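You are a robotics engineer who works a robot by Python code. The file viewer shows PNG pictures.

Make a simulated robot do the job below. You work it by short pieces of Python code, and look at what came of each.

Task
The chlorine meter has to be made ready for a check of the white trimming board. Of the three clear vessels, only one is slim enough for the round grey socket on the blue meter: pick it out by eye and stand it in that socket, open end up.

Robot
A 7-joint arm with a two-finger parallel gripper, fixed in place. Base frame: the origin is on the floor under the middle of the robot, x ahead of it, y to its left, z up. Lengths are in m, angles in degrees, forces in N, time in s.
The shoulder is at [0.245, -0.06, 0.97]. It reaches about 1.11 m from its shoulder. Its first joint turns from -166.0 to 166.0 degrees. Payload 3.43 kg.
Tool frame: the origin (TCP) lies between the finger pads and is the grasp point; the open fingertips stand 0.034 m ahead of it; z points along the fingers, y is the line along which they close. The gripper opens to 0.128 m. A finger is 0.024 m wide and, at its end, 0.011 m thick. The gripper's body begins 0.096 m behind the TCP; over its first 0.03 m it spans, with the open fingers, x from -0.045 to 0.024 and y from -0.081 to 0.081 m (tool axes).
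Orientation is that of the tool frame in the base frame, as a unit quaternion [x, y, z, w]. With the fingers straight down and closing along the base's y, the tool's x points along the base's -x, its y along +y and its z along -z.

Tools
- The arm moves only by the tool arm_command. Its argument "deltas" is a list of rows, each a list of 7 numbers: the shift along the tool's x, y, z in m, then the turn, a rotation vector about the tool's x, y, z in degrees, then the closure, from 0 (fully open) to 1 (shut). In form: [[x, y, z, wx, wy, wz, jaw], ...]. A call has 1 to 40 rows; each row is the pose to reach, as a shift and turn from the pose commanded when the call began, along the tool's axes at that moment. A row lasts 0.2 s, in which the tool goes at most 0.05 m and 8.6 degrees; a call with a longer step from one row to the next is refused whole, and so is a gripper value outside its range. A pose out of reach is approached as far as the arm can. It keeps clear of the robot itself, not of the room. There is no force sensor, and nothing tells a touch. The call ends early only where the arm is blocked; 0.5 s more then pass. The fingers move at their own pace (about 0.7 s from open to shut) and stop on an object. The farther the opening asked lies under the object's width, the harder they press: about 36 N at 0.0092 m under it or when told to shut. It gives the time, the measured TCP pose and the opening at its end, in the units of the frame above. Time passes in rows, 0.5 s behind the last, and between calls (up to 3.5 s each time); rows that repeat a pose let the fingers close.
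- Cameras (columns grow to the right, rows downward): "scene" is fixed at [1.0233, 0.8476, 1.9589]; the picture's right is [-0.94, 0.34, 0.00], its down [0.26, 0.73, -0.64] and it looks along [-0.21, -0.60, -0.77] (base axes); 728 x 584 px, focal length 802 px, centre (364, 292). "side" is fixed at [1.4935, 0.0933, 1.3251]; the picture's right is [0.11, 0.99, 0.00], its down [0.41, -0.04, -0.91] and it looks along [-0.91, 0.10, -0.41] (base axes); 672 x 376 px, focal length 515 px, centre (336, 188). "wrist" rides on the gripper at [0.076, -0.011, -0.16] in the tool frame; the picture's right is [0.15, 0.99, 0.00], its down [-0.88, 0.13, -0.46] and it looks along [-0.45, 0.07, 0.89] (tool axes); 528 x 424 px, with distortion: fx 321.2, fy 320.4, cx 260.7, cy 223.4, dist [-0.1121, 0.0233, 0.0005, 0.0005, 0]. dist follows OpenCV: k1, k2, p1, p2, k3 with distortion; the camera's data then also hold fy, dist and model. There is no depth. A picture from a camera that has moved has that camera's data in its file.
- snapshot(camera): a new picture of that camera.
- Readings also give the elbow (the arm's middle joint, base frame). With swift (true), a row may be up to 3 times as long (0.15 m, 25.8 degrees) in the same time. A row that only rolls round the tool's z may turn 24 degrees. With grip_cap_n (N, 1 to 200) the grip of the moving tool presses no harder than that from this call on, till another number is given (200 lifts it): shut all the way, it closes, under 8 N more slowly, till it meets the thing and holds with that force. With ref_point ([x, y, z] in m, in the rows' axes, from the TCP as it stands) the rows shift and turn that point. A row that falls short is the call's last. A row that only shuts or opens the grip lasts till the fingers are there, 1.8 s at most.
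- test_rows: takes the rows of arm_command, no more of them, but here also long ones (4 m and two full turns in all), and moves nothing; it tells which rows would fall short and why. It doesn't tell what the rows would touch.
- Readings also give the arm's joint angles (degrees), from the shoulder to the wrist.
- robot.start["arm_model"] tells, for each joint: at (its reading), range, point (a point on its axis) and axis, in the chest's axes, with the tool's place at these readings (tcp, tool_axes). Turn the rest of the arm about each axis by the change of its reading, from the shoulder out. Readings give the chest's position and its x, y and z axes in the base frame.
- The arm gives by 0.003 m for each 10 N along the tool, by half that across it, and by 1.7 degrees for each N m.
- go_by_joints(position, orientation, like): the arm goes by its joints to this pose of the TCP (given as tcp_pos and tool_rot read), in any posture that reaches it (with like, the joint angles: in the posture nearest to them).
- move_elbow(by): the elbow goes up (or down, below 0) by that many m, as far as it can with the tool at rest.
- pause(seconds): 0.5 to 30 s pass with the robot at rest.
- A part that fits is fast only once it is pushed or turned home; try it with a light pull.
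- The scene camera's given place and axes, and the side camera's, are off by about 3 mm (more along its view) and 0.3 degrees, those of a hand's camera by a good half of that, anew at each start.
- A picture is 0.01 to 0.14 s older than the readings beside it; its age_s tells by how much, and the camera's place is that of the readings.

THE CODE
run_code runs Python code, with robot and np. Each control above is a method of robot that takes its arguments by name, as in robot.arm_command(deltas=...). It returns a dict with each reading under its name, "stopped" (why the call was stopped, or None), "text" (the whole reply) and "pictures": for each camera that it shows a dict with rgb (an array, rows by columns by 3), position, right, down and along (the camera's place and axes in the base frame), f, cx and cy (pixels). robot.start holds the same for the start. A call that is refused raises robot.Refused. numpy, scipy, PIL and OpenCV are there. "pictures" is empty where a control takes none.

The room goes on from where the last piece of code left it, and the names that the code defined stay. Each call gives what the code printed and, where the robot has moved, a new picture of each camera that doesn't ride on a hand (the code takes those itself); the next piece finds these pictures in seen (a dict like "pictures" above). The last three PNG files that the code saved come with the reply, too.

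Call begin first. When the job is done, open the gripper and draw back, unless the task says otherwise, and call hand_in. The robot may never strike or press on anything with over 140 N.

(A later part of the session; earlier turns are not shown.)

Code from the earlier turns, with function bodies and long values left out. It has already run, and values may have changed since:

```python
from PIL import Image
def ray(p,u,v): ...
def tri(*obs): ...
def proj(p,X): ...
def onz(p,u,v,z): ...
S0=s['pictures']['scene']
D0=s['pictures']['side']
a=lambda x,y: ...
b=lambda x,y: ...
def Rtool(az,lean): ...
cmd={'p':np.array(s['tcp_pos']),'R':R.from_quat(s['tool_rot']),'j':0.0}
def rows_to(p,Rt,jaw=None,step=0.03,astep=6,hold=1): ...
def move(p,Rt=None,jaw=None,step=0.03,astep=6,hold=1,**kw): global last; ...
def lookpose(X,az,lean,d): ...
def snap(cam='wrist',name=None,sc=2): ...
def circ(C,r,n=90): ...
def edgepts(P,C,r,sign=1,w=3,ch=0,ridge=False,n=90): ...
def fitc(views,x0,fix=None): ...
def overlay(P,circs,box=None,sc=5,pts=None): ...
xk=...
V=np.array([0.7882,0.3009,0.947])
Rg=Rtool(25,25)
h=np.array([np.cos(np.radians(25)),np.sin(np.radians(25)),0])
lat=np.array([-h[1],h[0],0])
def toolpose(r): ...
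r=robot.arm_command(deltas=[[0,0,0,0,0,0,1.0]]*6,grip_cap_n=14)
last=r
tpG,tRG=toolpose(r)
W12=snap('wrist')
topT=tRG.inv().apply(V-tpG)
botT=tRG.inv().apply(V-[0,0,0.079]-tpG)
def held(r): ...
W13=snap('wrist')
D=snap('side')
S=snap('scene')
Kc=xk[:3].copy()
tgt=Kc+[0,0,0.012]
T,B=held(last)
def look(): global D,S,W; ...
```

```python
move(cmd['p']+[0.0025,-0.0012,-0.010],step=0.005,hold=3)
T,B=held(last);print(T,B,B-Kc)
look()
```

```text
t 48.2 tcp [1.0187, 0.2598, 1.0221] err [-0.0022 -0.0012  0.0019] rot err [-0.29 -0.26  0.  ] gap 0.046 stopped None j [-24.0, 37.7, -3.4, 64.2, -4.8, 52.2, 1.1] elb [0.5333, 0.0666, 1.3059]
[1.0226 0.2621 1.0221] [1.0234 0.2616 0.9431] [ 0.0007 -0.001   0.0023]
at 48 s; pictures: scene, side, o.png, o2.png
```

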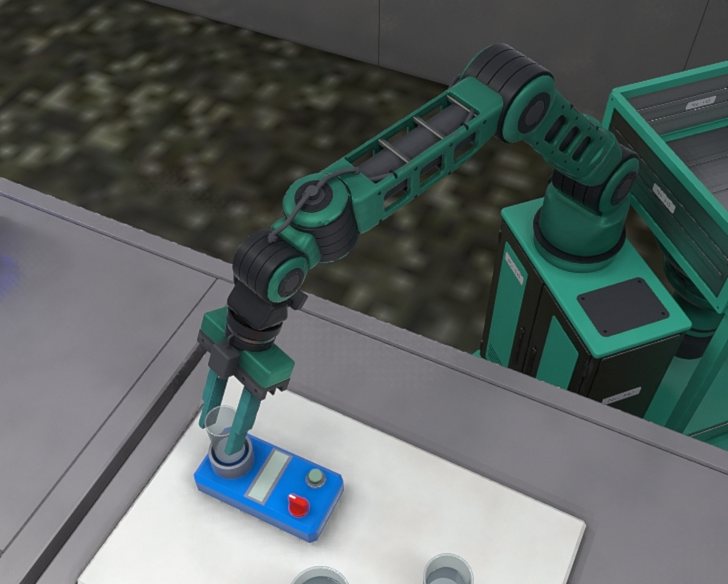

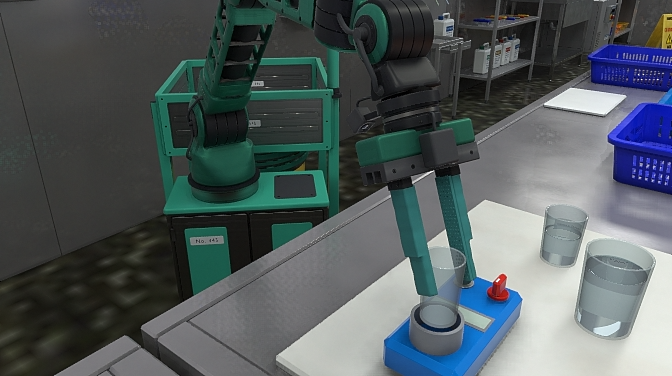

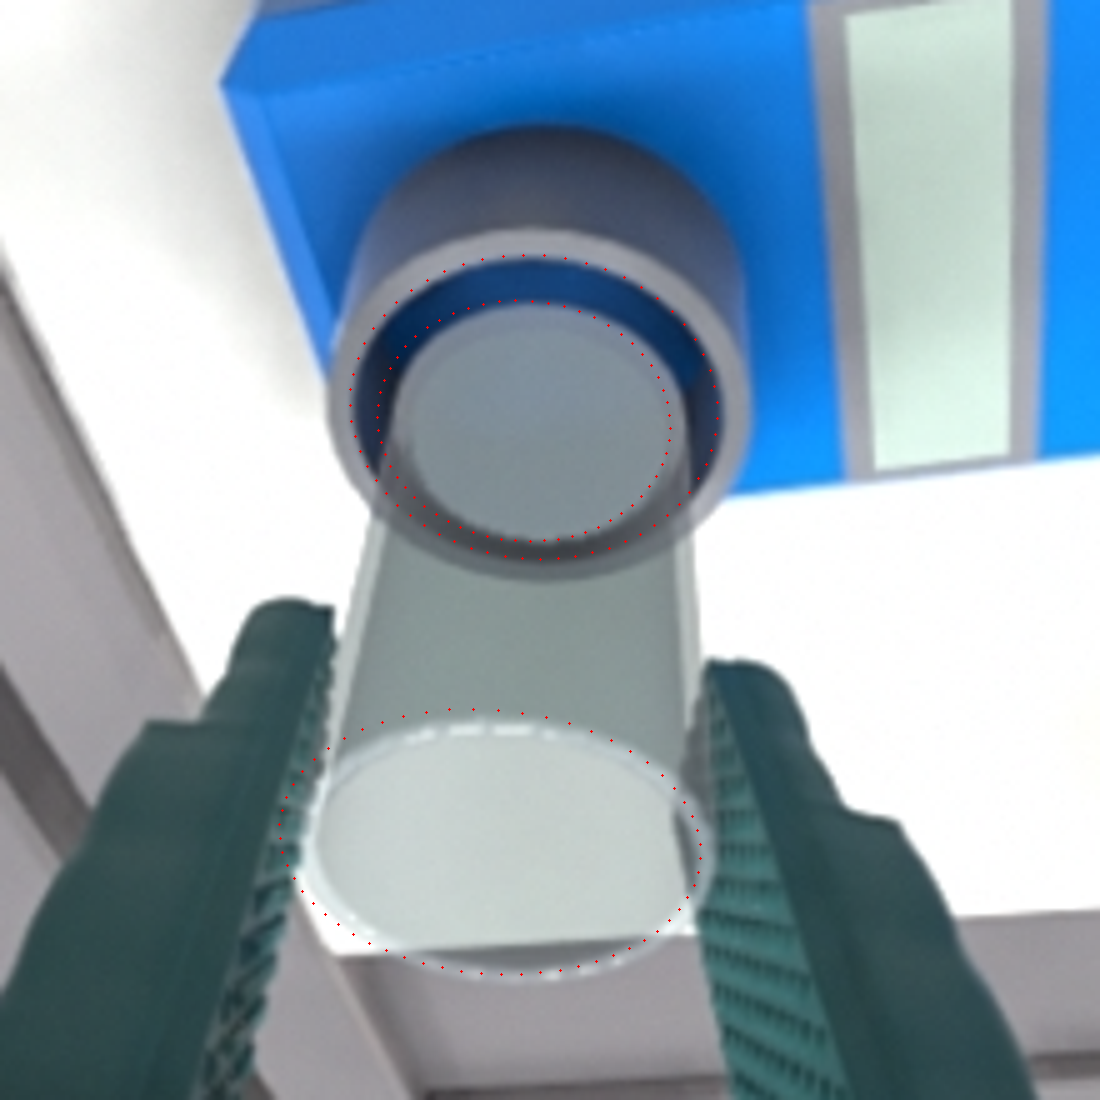

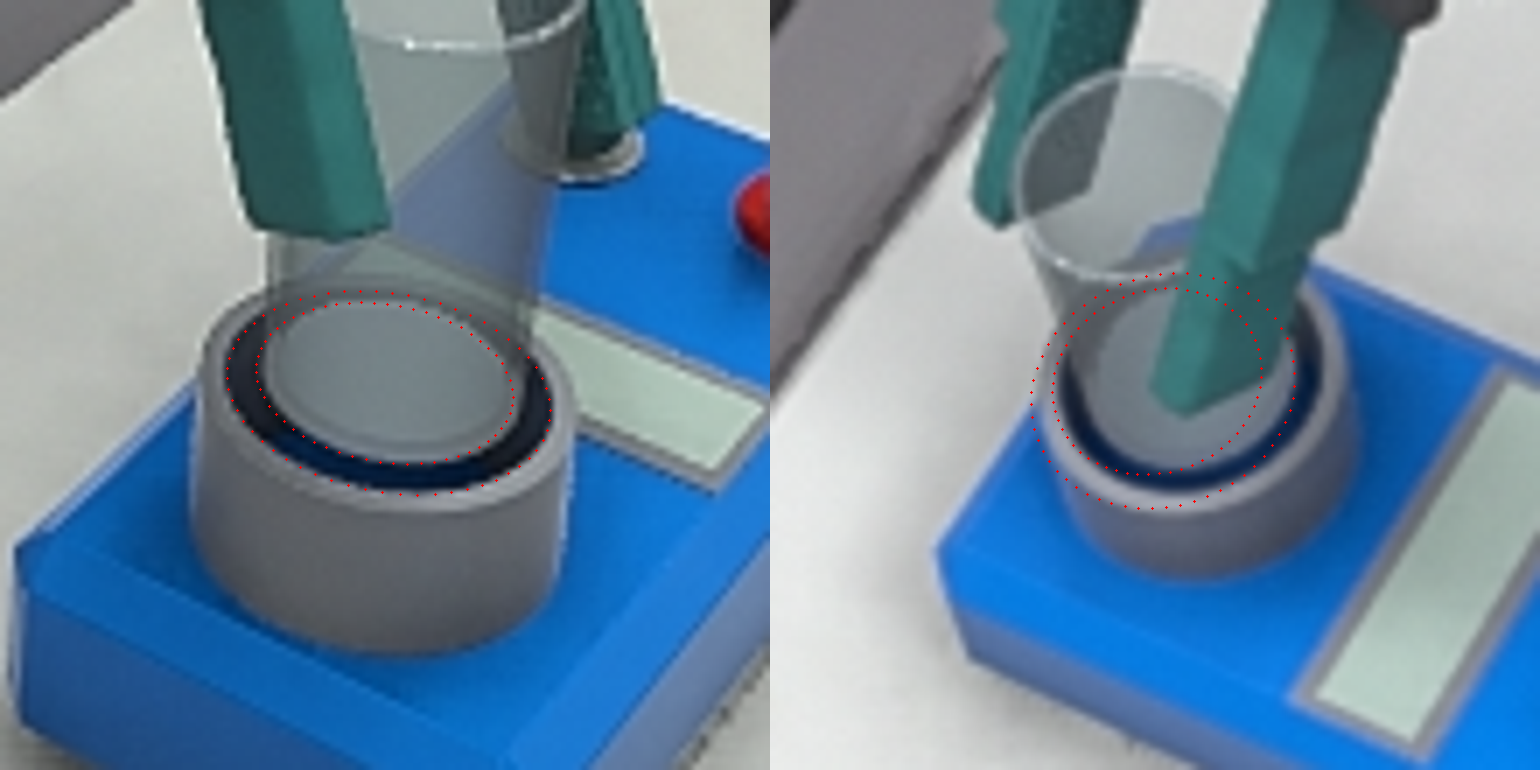

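```python
move(cmd['p']+[0,0,-0.028],step=0.005,hold=3)
T,B=held(last);print(T,B,B-Kc)
look()
```

```text
t 50.7 tcp [1.0193, 0.2616, 0.9949] err [-0.0016  0.0006  0.0027] rot err [-0.29 -0.26  0.  ] gap 0.046 stopped None j [-24.1, 38.4, -3.5, 66.9, -4.6, 48.9, 0.8] elb [0.5339, 0.0655, 1.3022]
[1.0232 0.2639 0.9949] [1.024  0.2634 0.9159] [ 0.0013  0.0008 -0.0249]
at 51 s; pictures: scene, side, o.png, o2.png
```

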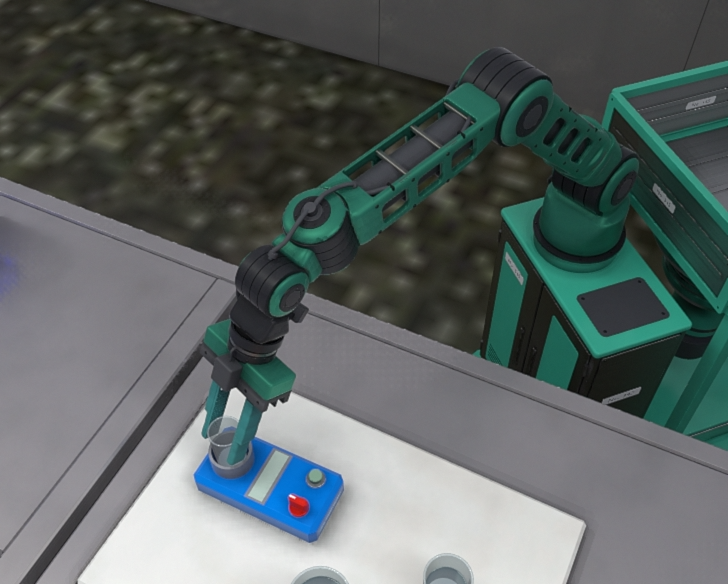

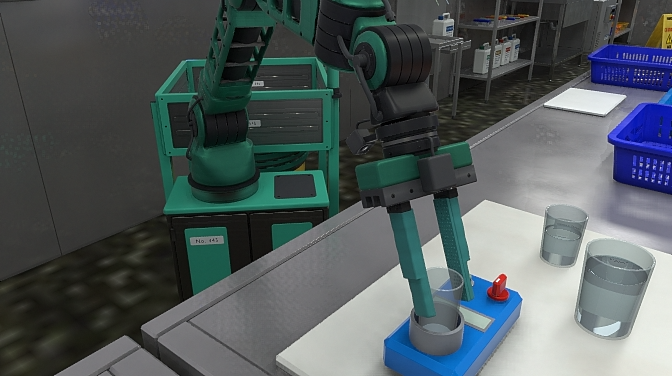

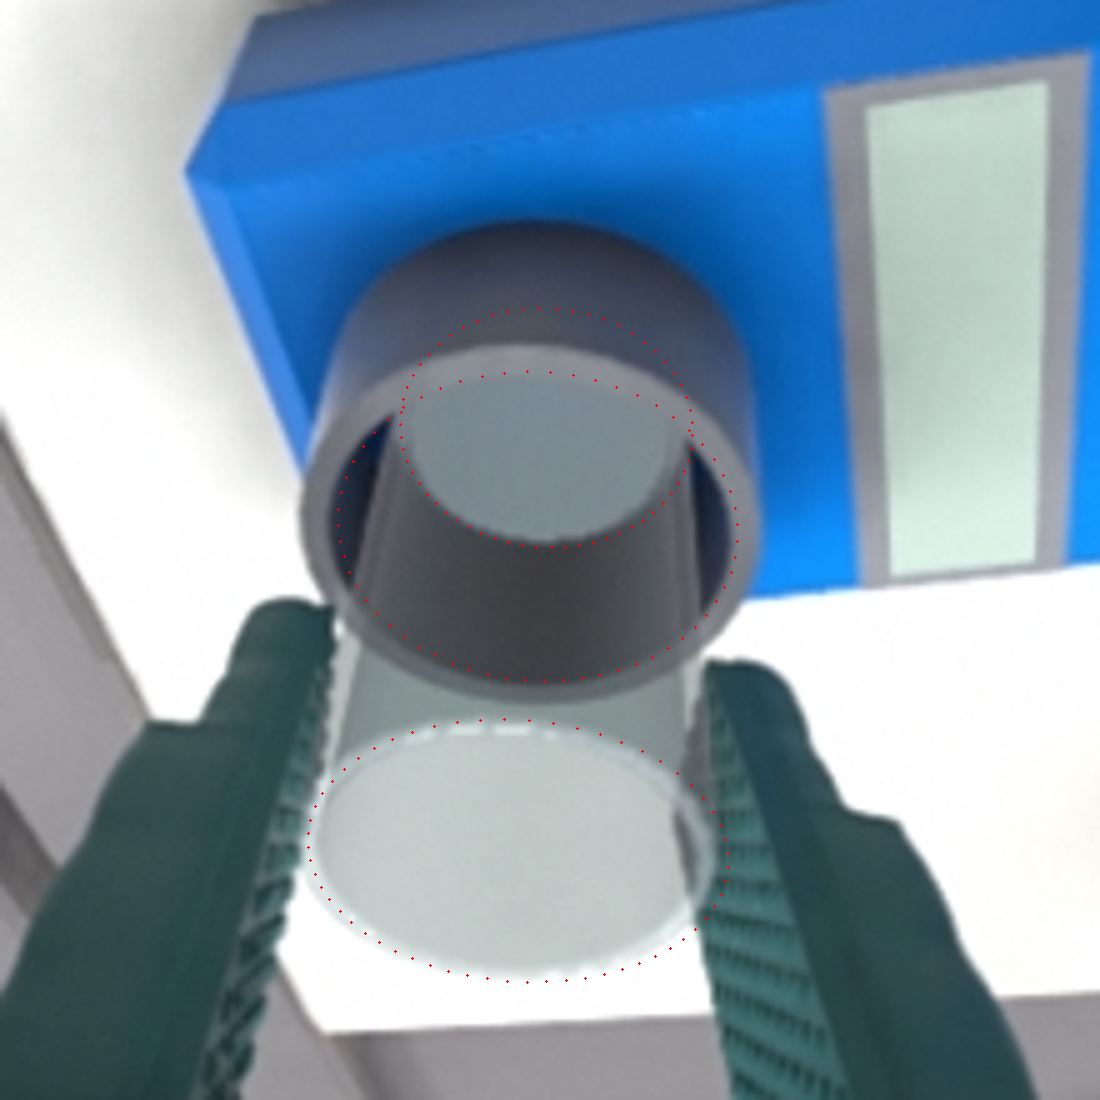

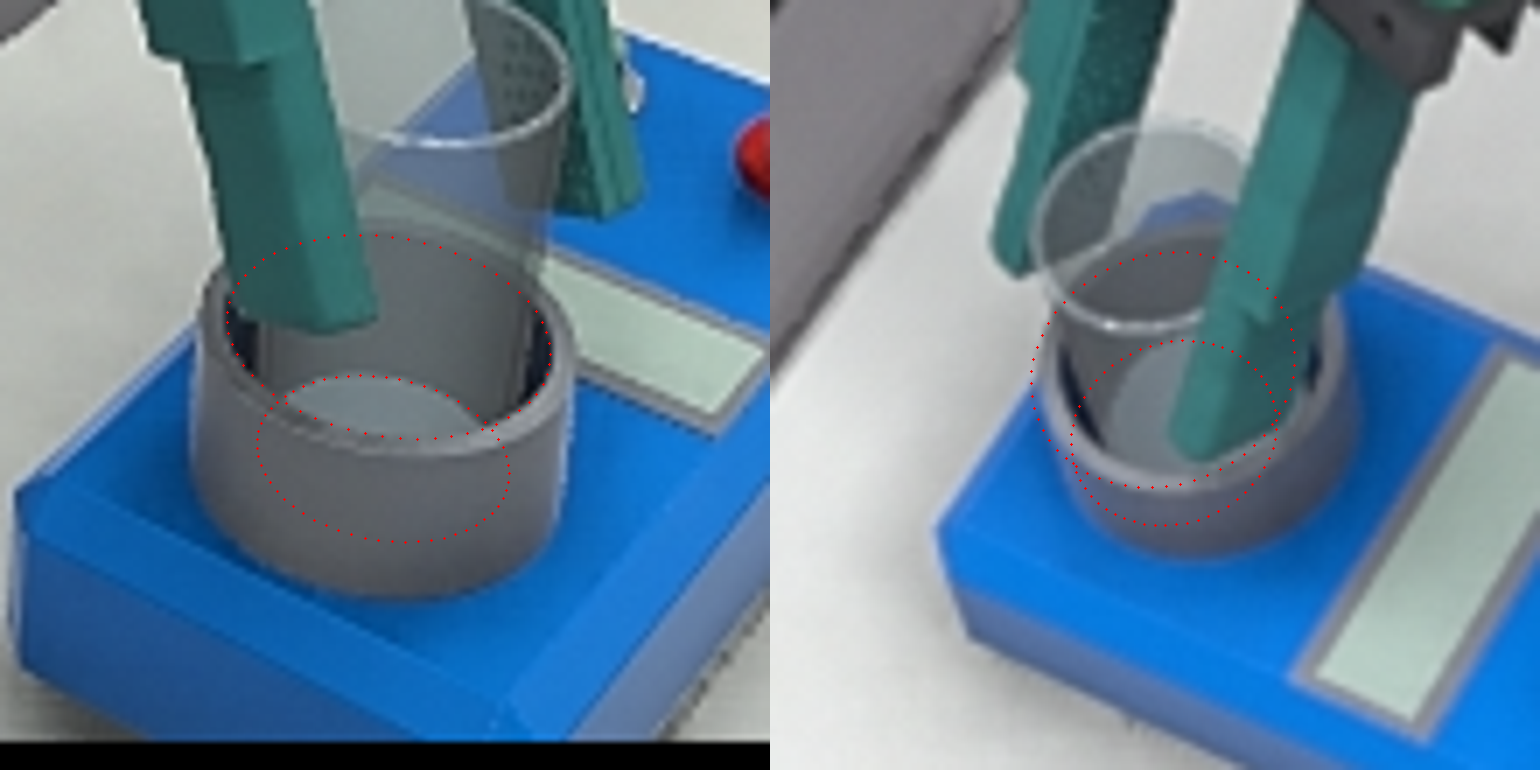

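```python
Wprev=W
move(cmd['p']+[-0.0003,-0.0003,-0.0055],step=0.002,hold=3)
T,B=held(last);print(T,B,B-Kc)
look()
for P in (Wprev,W):
    x,e=fitc([(P,edgepts(P,Kc,0.0265,w=3)[30:62])],xk,{3:0.0265,2:Kc[2]});print(x,e)
```

```text
t 52.4 tcp [1.0179, 0.2615, 0.9906] err [-0.0027  0.0008  0.0039] rot err [-0.12 -0.11  0.16] gap 0.046 stopped None j [-23.9, 38.4, -3.3, 67.5, -4.8, 48.1, 0.9] elb [0.5361, 0.0641, 1.3015]
[1.0218 0.2638 0.9906] [1.0224 0.2636 0.9116] [-0.0003  0.0009 -0.0292]
[1.0236 0.2622 0.9408 0.0265] 0.18511438530263463
[1.0233 0.2626 0.9408 0.0265] 0.12241690225822871
at 52 s; pictures: scene, side, o.png, o2.png
```

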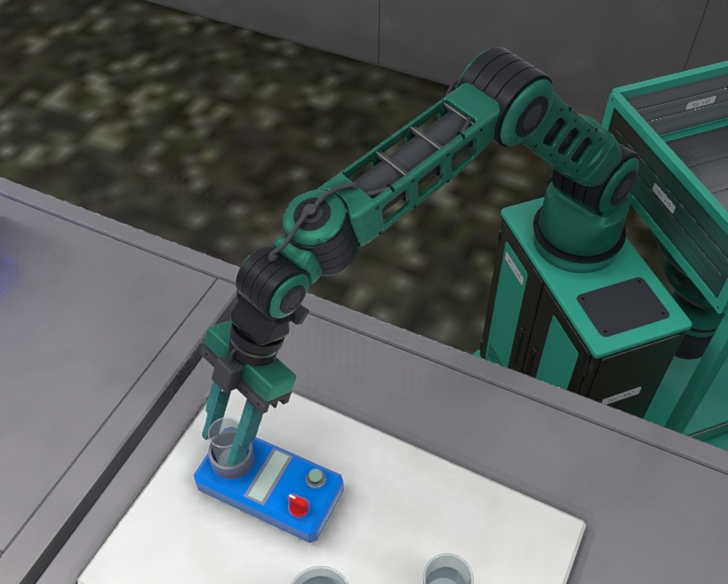

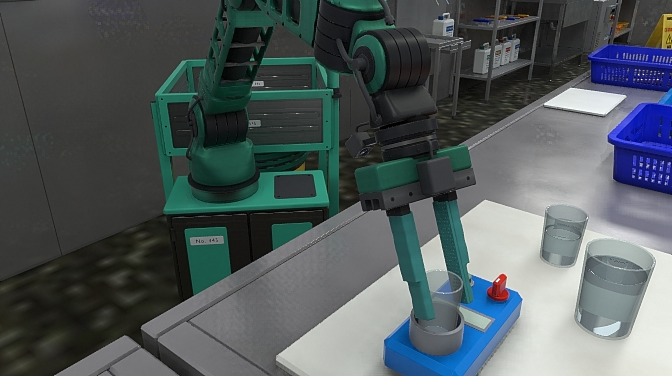

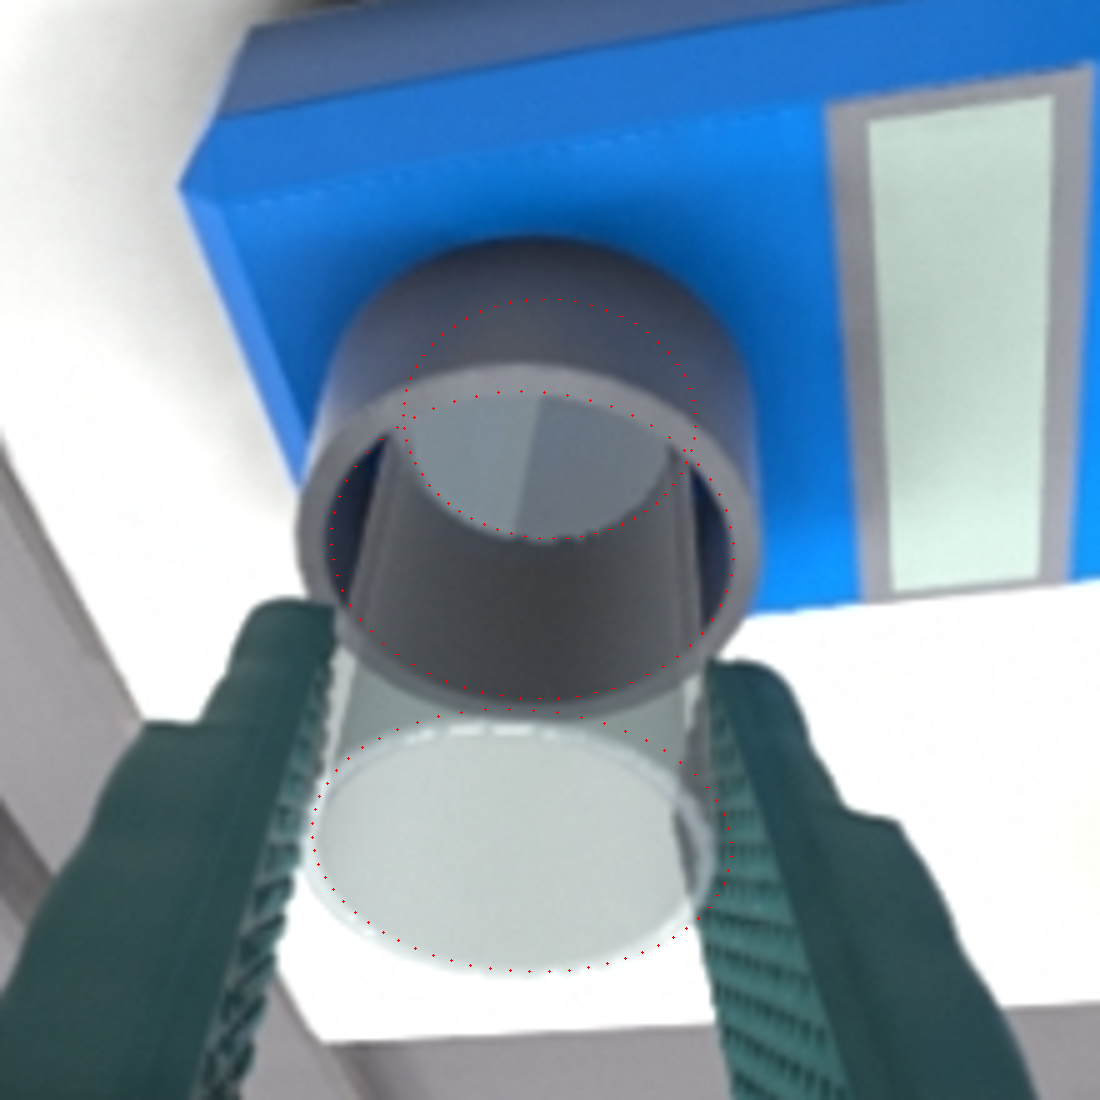

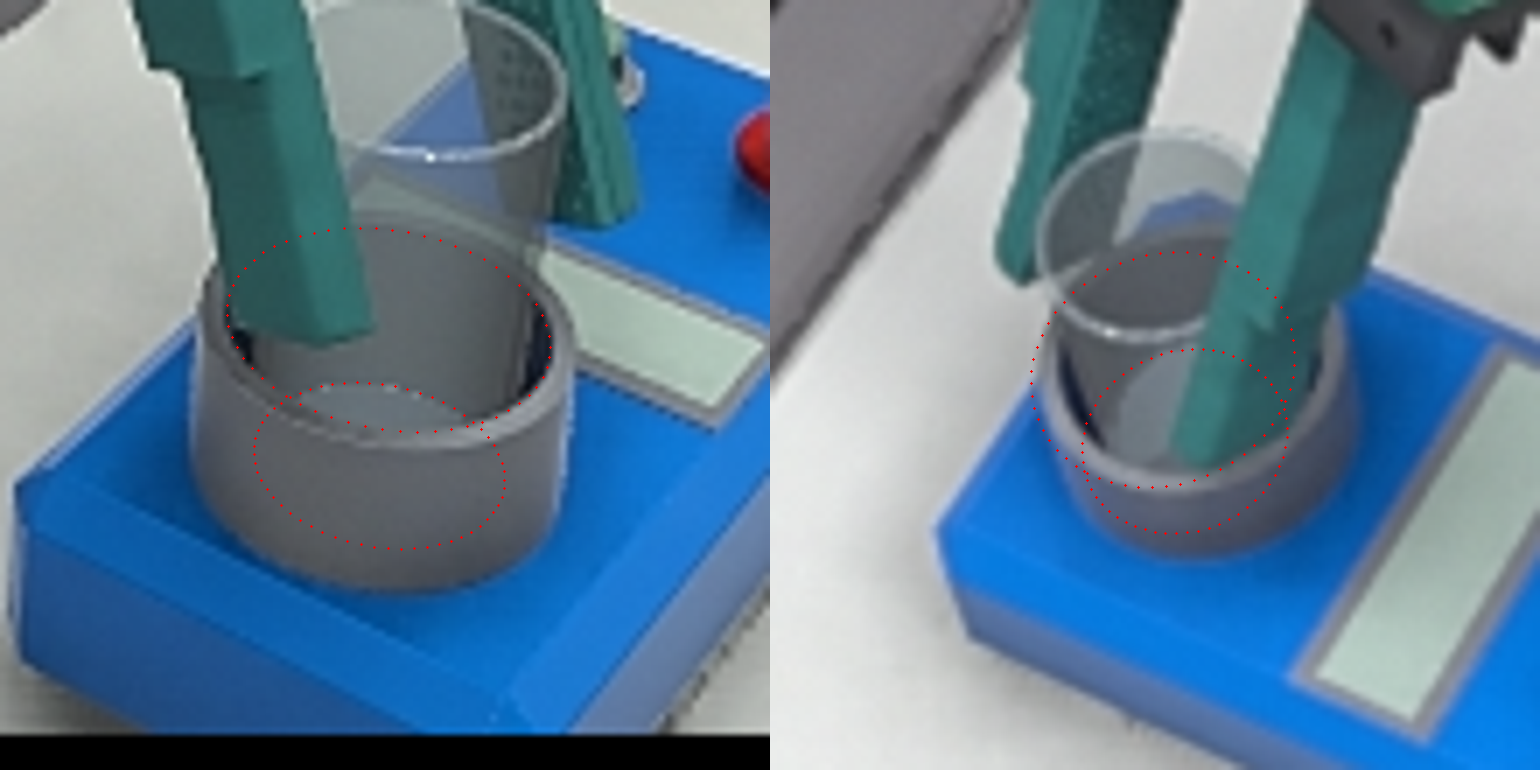

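```python
r=robot.arm_command(deltas=[[0,0,0,0,0,0,j] for j in (0.62,0.58,0.52,0.45,0.38,0.35,0.35)]);cmd['j']=0.35;last=r
print(r['text'])
W=snap('wrist','w.png')
```

```text
time: 54.6
tcp_pos: [1.0189, 0.2608, 0.988]
tool_rot: [-0.212, 0.953, 0.048, 0.212]
finger_gap: 0.0832
joint angles: [-23.8, 38.6, -3.2, 67.5, -4.8, 48.0, 0.9]
elbow: [0.5345, 0.0653, 1.3048]
joints allow a turn about the tool's z of: [230.0, -230.0]
chest position: [0.2589, 0.0003, 0.9655]
chest axes: [[0.9999, 0.0, -0.0139], [0.0, 1.0, 0.0], [0.0139, 0.0, 0.9999]]
at 55 s; pictures: scene, side, w.png
```

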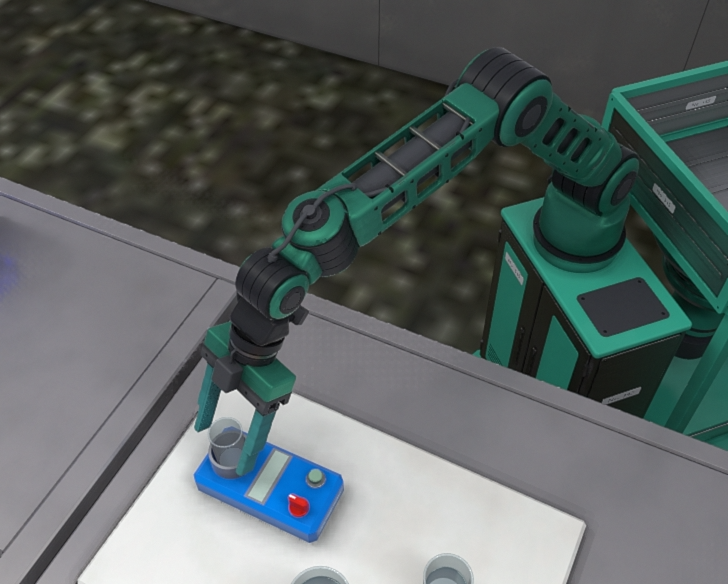

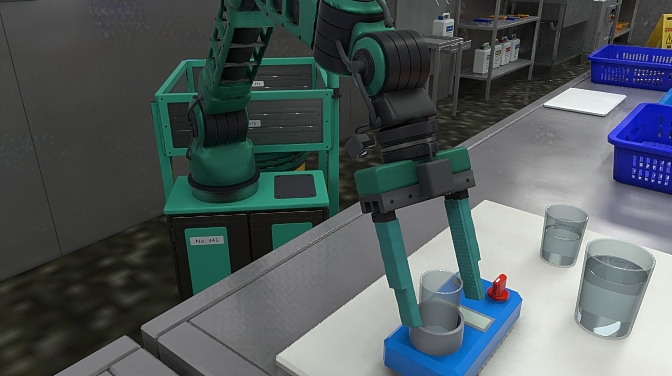

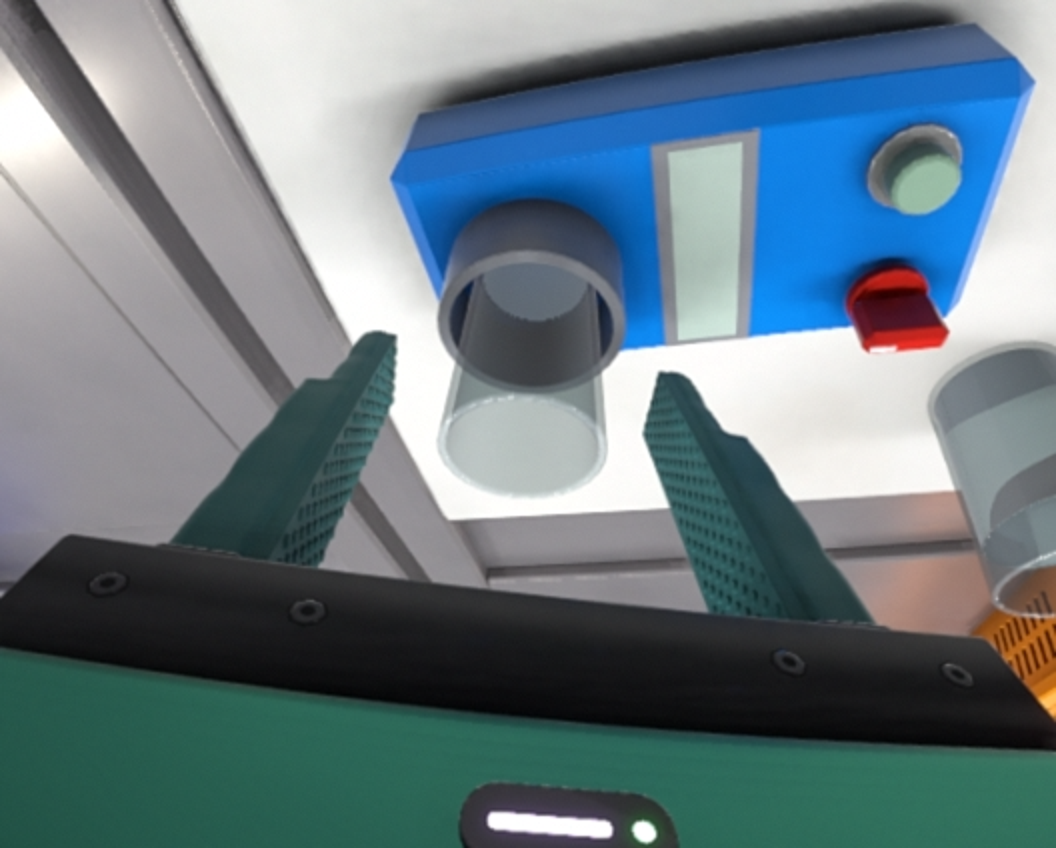

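```python
move(cmd['p']-Rg.apply([0,0,0.08]),step=0.02,hold=2)
Wf=snap('wrist')
move([0.76,0.14,1.16],jaw=0.0,hold=2)
robot.pause(seconds=2)
D=snap('side');S=snap('scene')
Tt=Kc+[0,0,0.049]
Image.fromarray(np.hstack([overlay(Wf,[(Tt,0.0235),(Kc,0.0265)],sc=5),overlay(D,[(Tt,0.0235),(Kc,0.0265)],sc=5),overlay(S,[(Tt,0.0235),(Kc,0.0265)],sc=5)])).save('o.png')
Image.fromarray(np.vstack([np.hstack([D0['rgb'][176:376,340:672],D['rgb'][176:376,340:672]]),np.hstack([S0['rgb'][384:584,170:502],S['rgb'][384:584,170:502]])])).resize((1328,800),Image.BICUBIC).save('o2.png')
```

```text
t 56.3 tcp [0.9871, 0.2449, 1.061] err [-0.0029 -0.0015  0.0018] rot err [ 0.13 -0.05  0.1 ] gap 0.0832 stopped None j [-23.6, 31.9, -3.0, 68.8, -5.0, 53.4, 1.0] elb [0.5, 0.0497, 1.3342]
t 59.6 tcp [0.7591, 0.1373, 1.1625] err [-0.0009 -0.0027  0.0025] rot err [0.1  0.05 0.11] gap 0.1276 stopped None j [-23.6, -2.5, -3.0, 102.4, -2.9, 54.4, -1.8] elb [0.2655, -0.0522, 1.4264]
at 62 s; pictures: scene, side, o.png, o2.png
```

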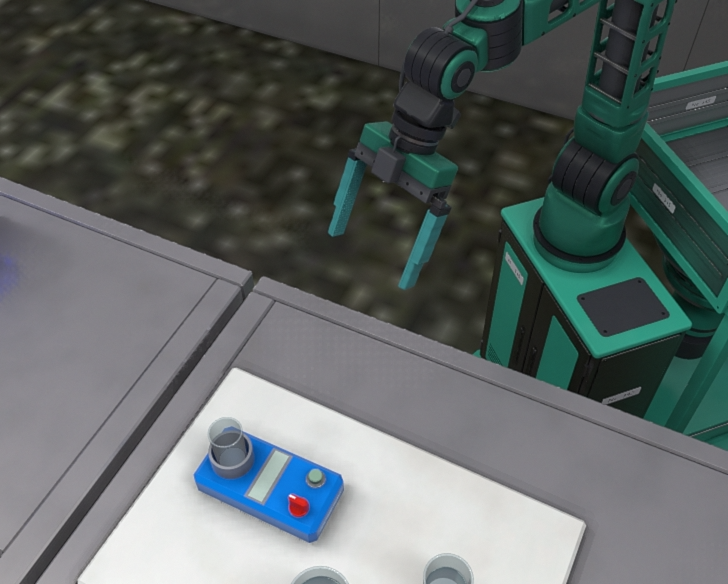

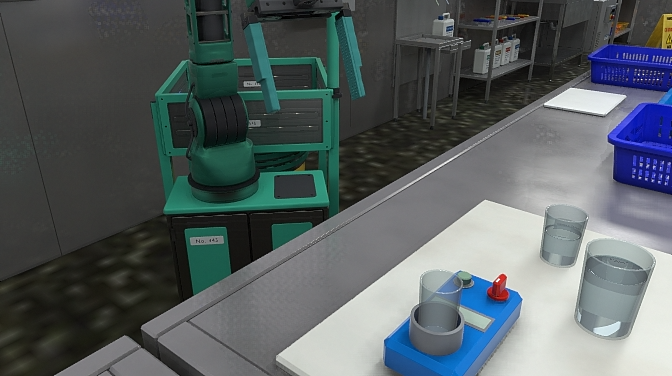

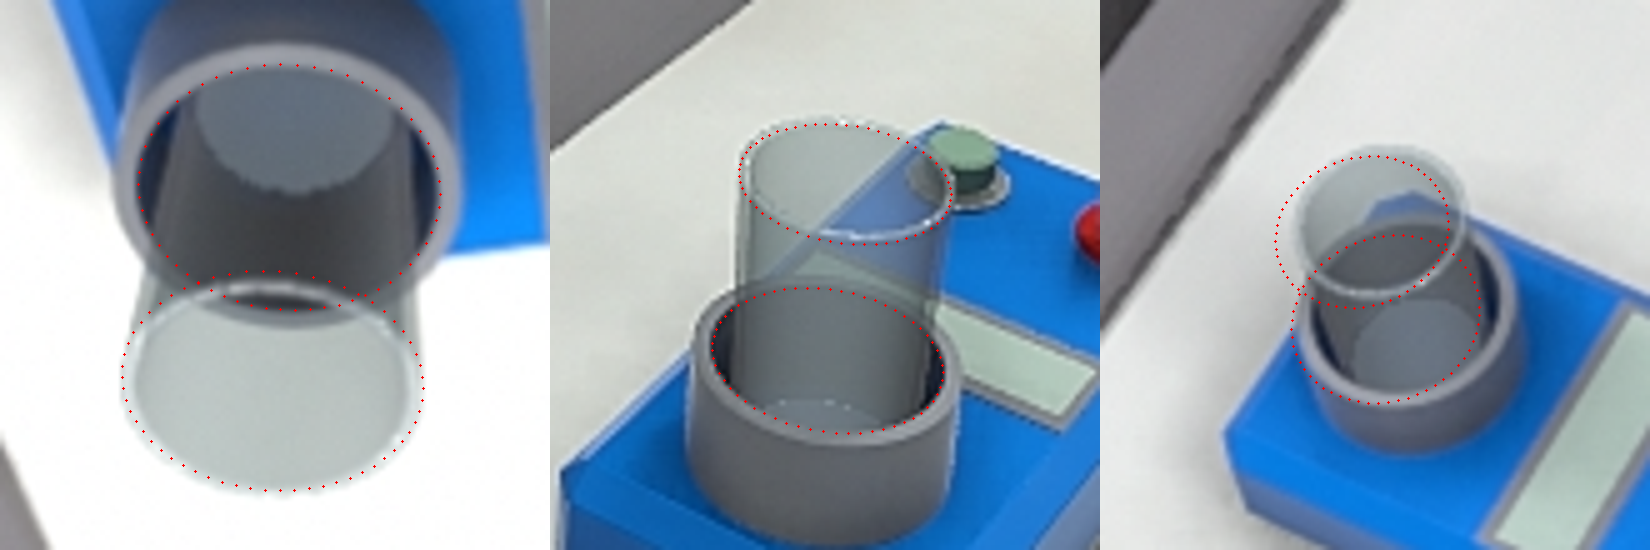

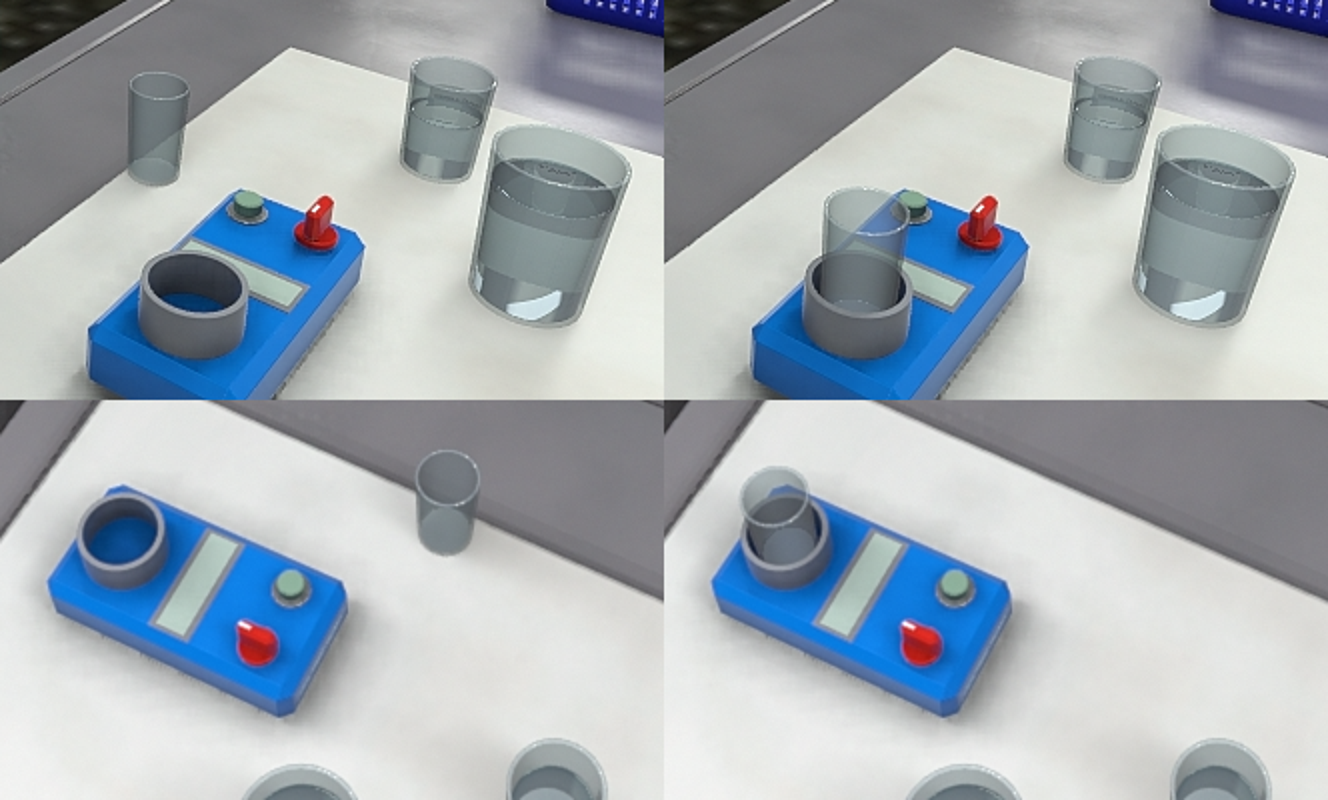

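Request:
hand_in()

```text
Handed in.
```

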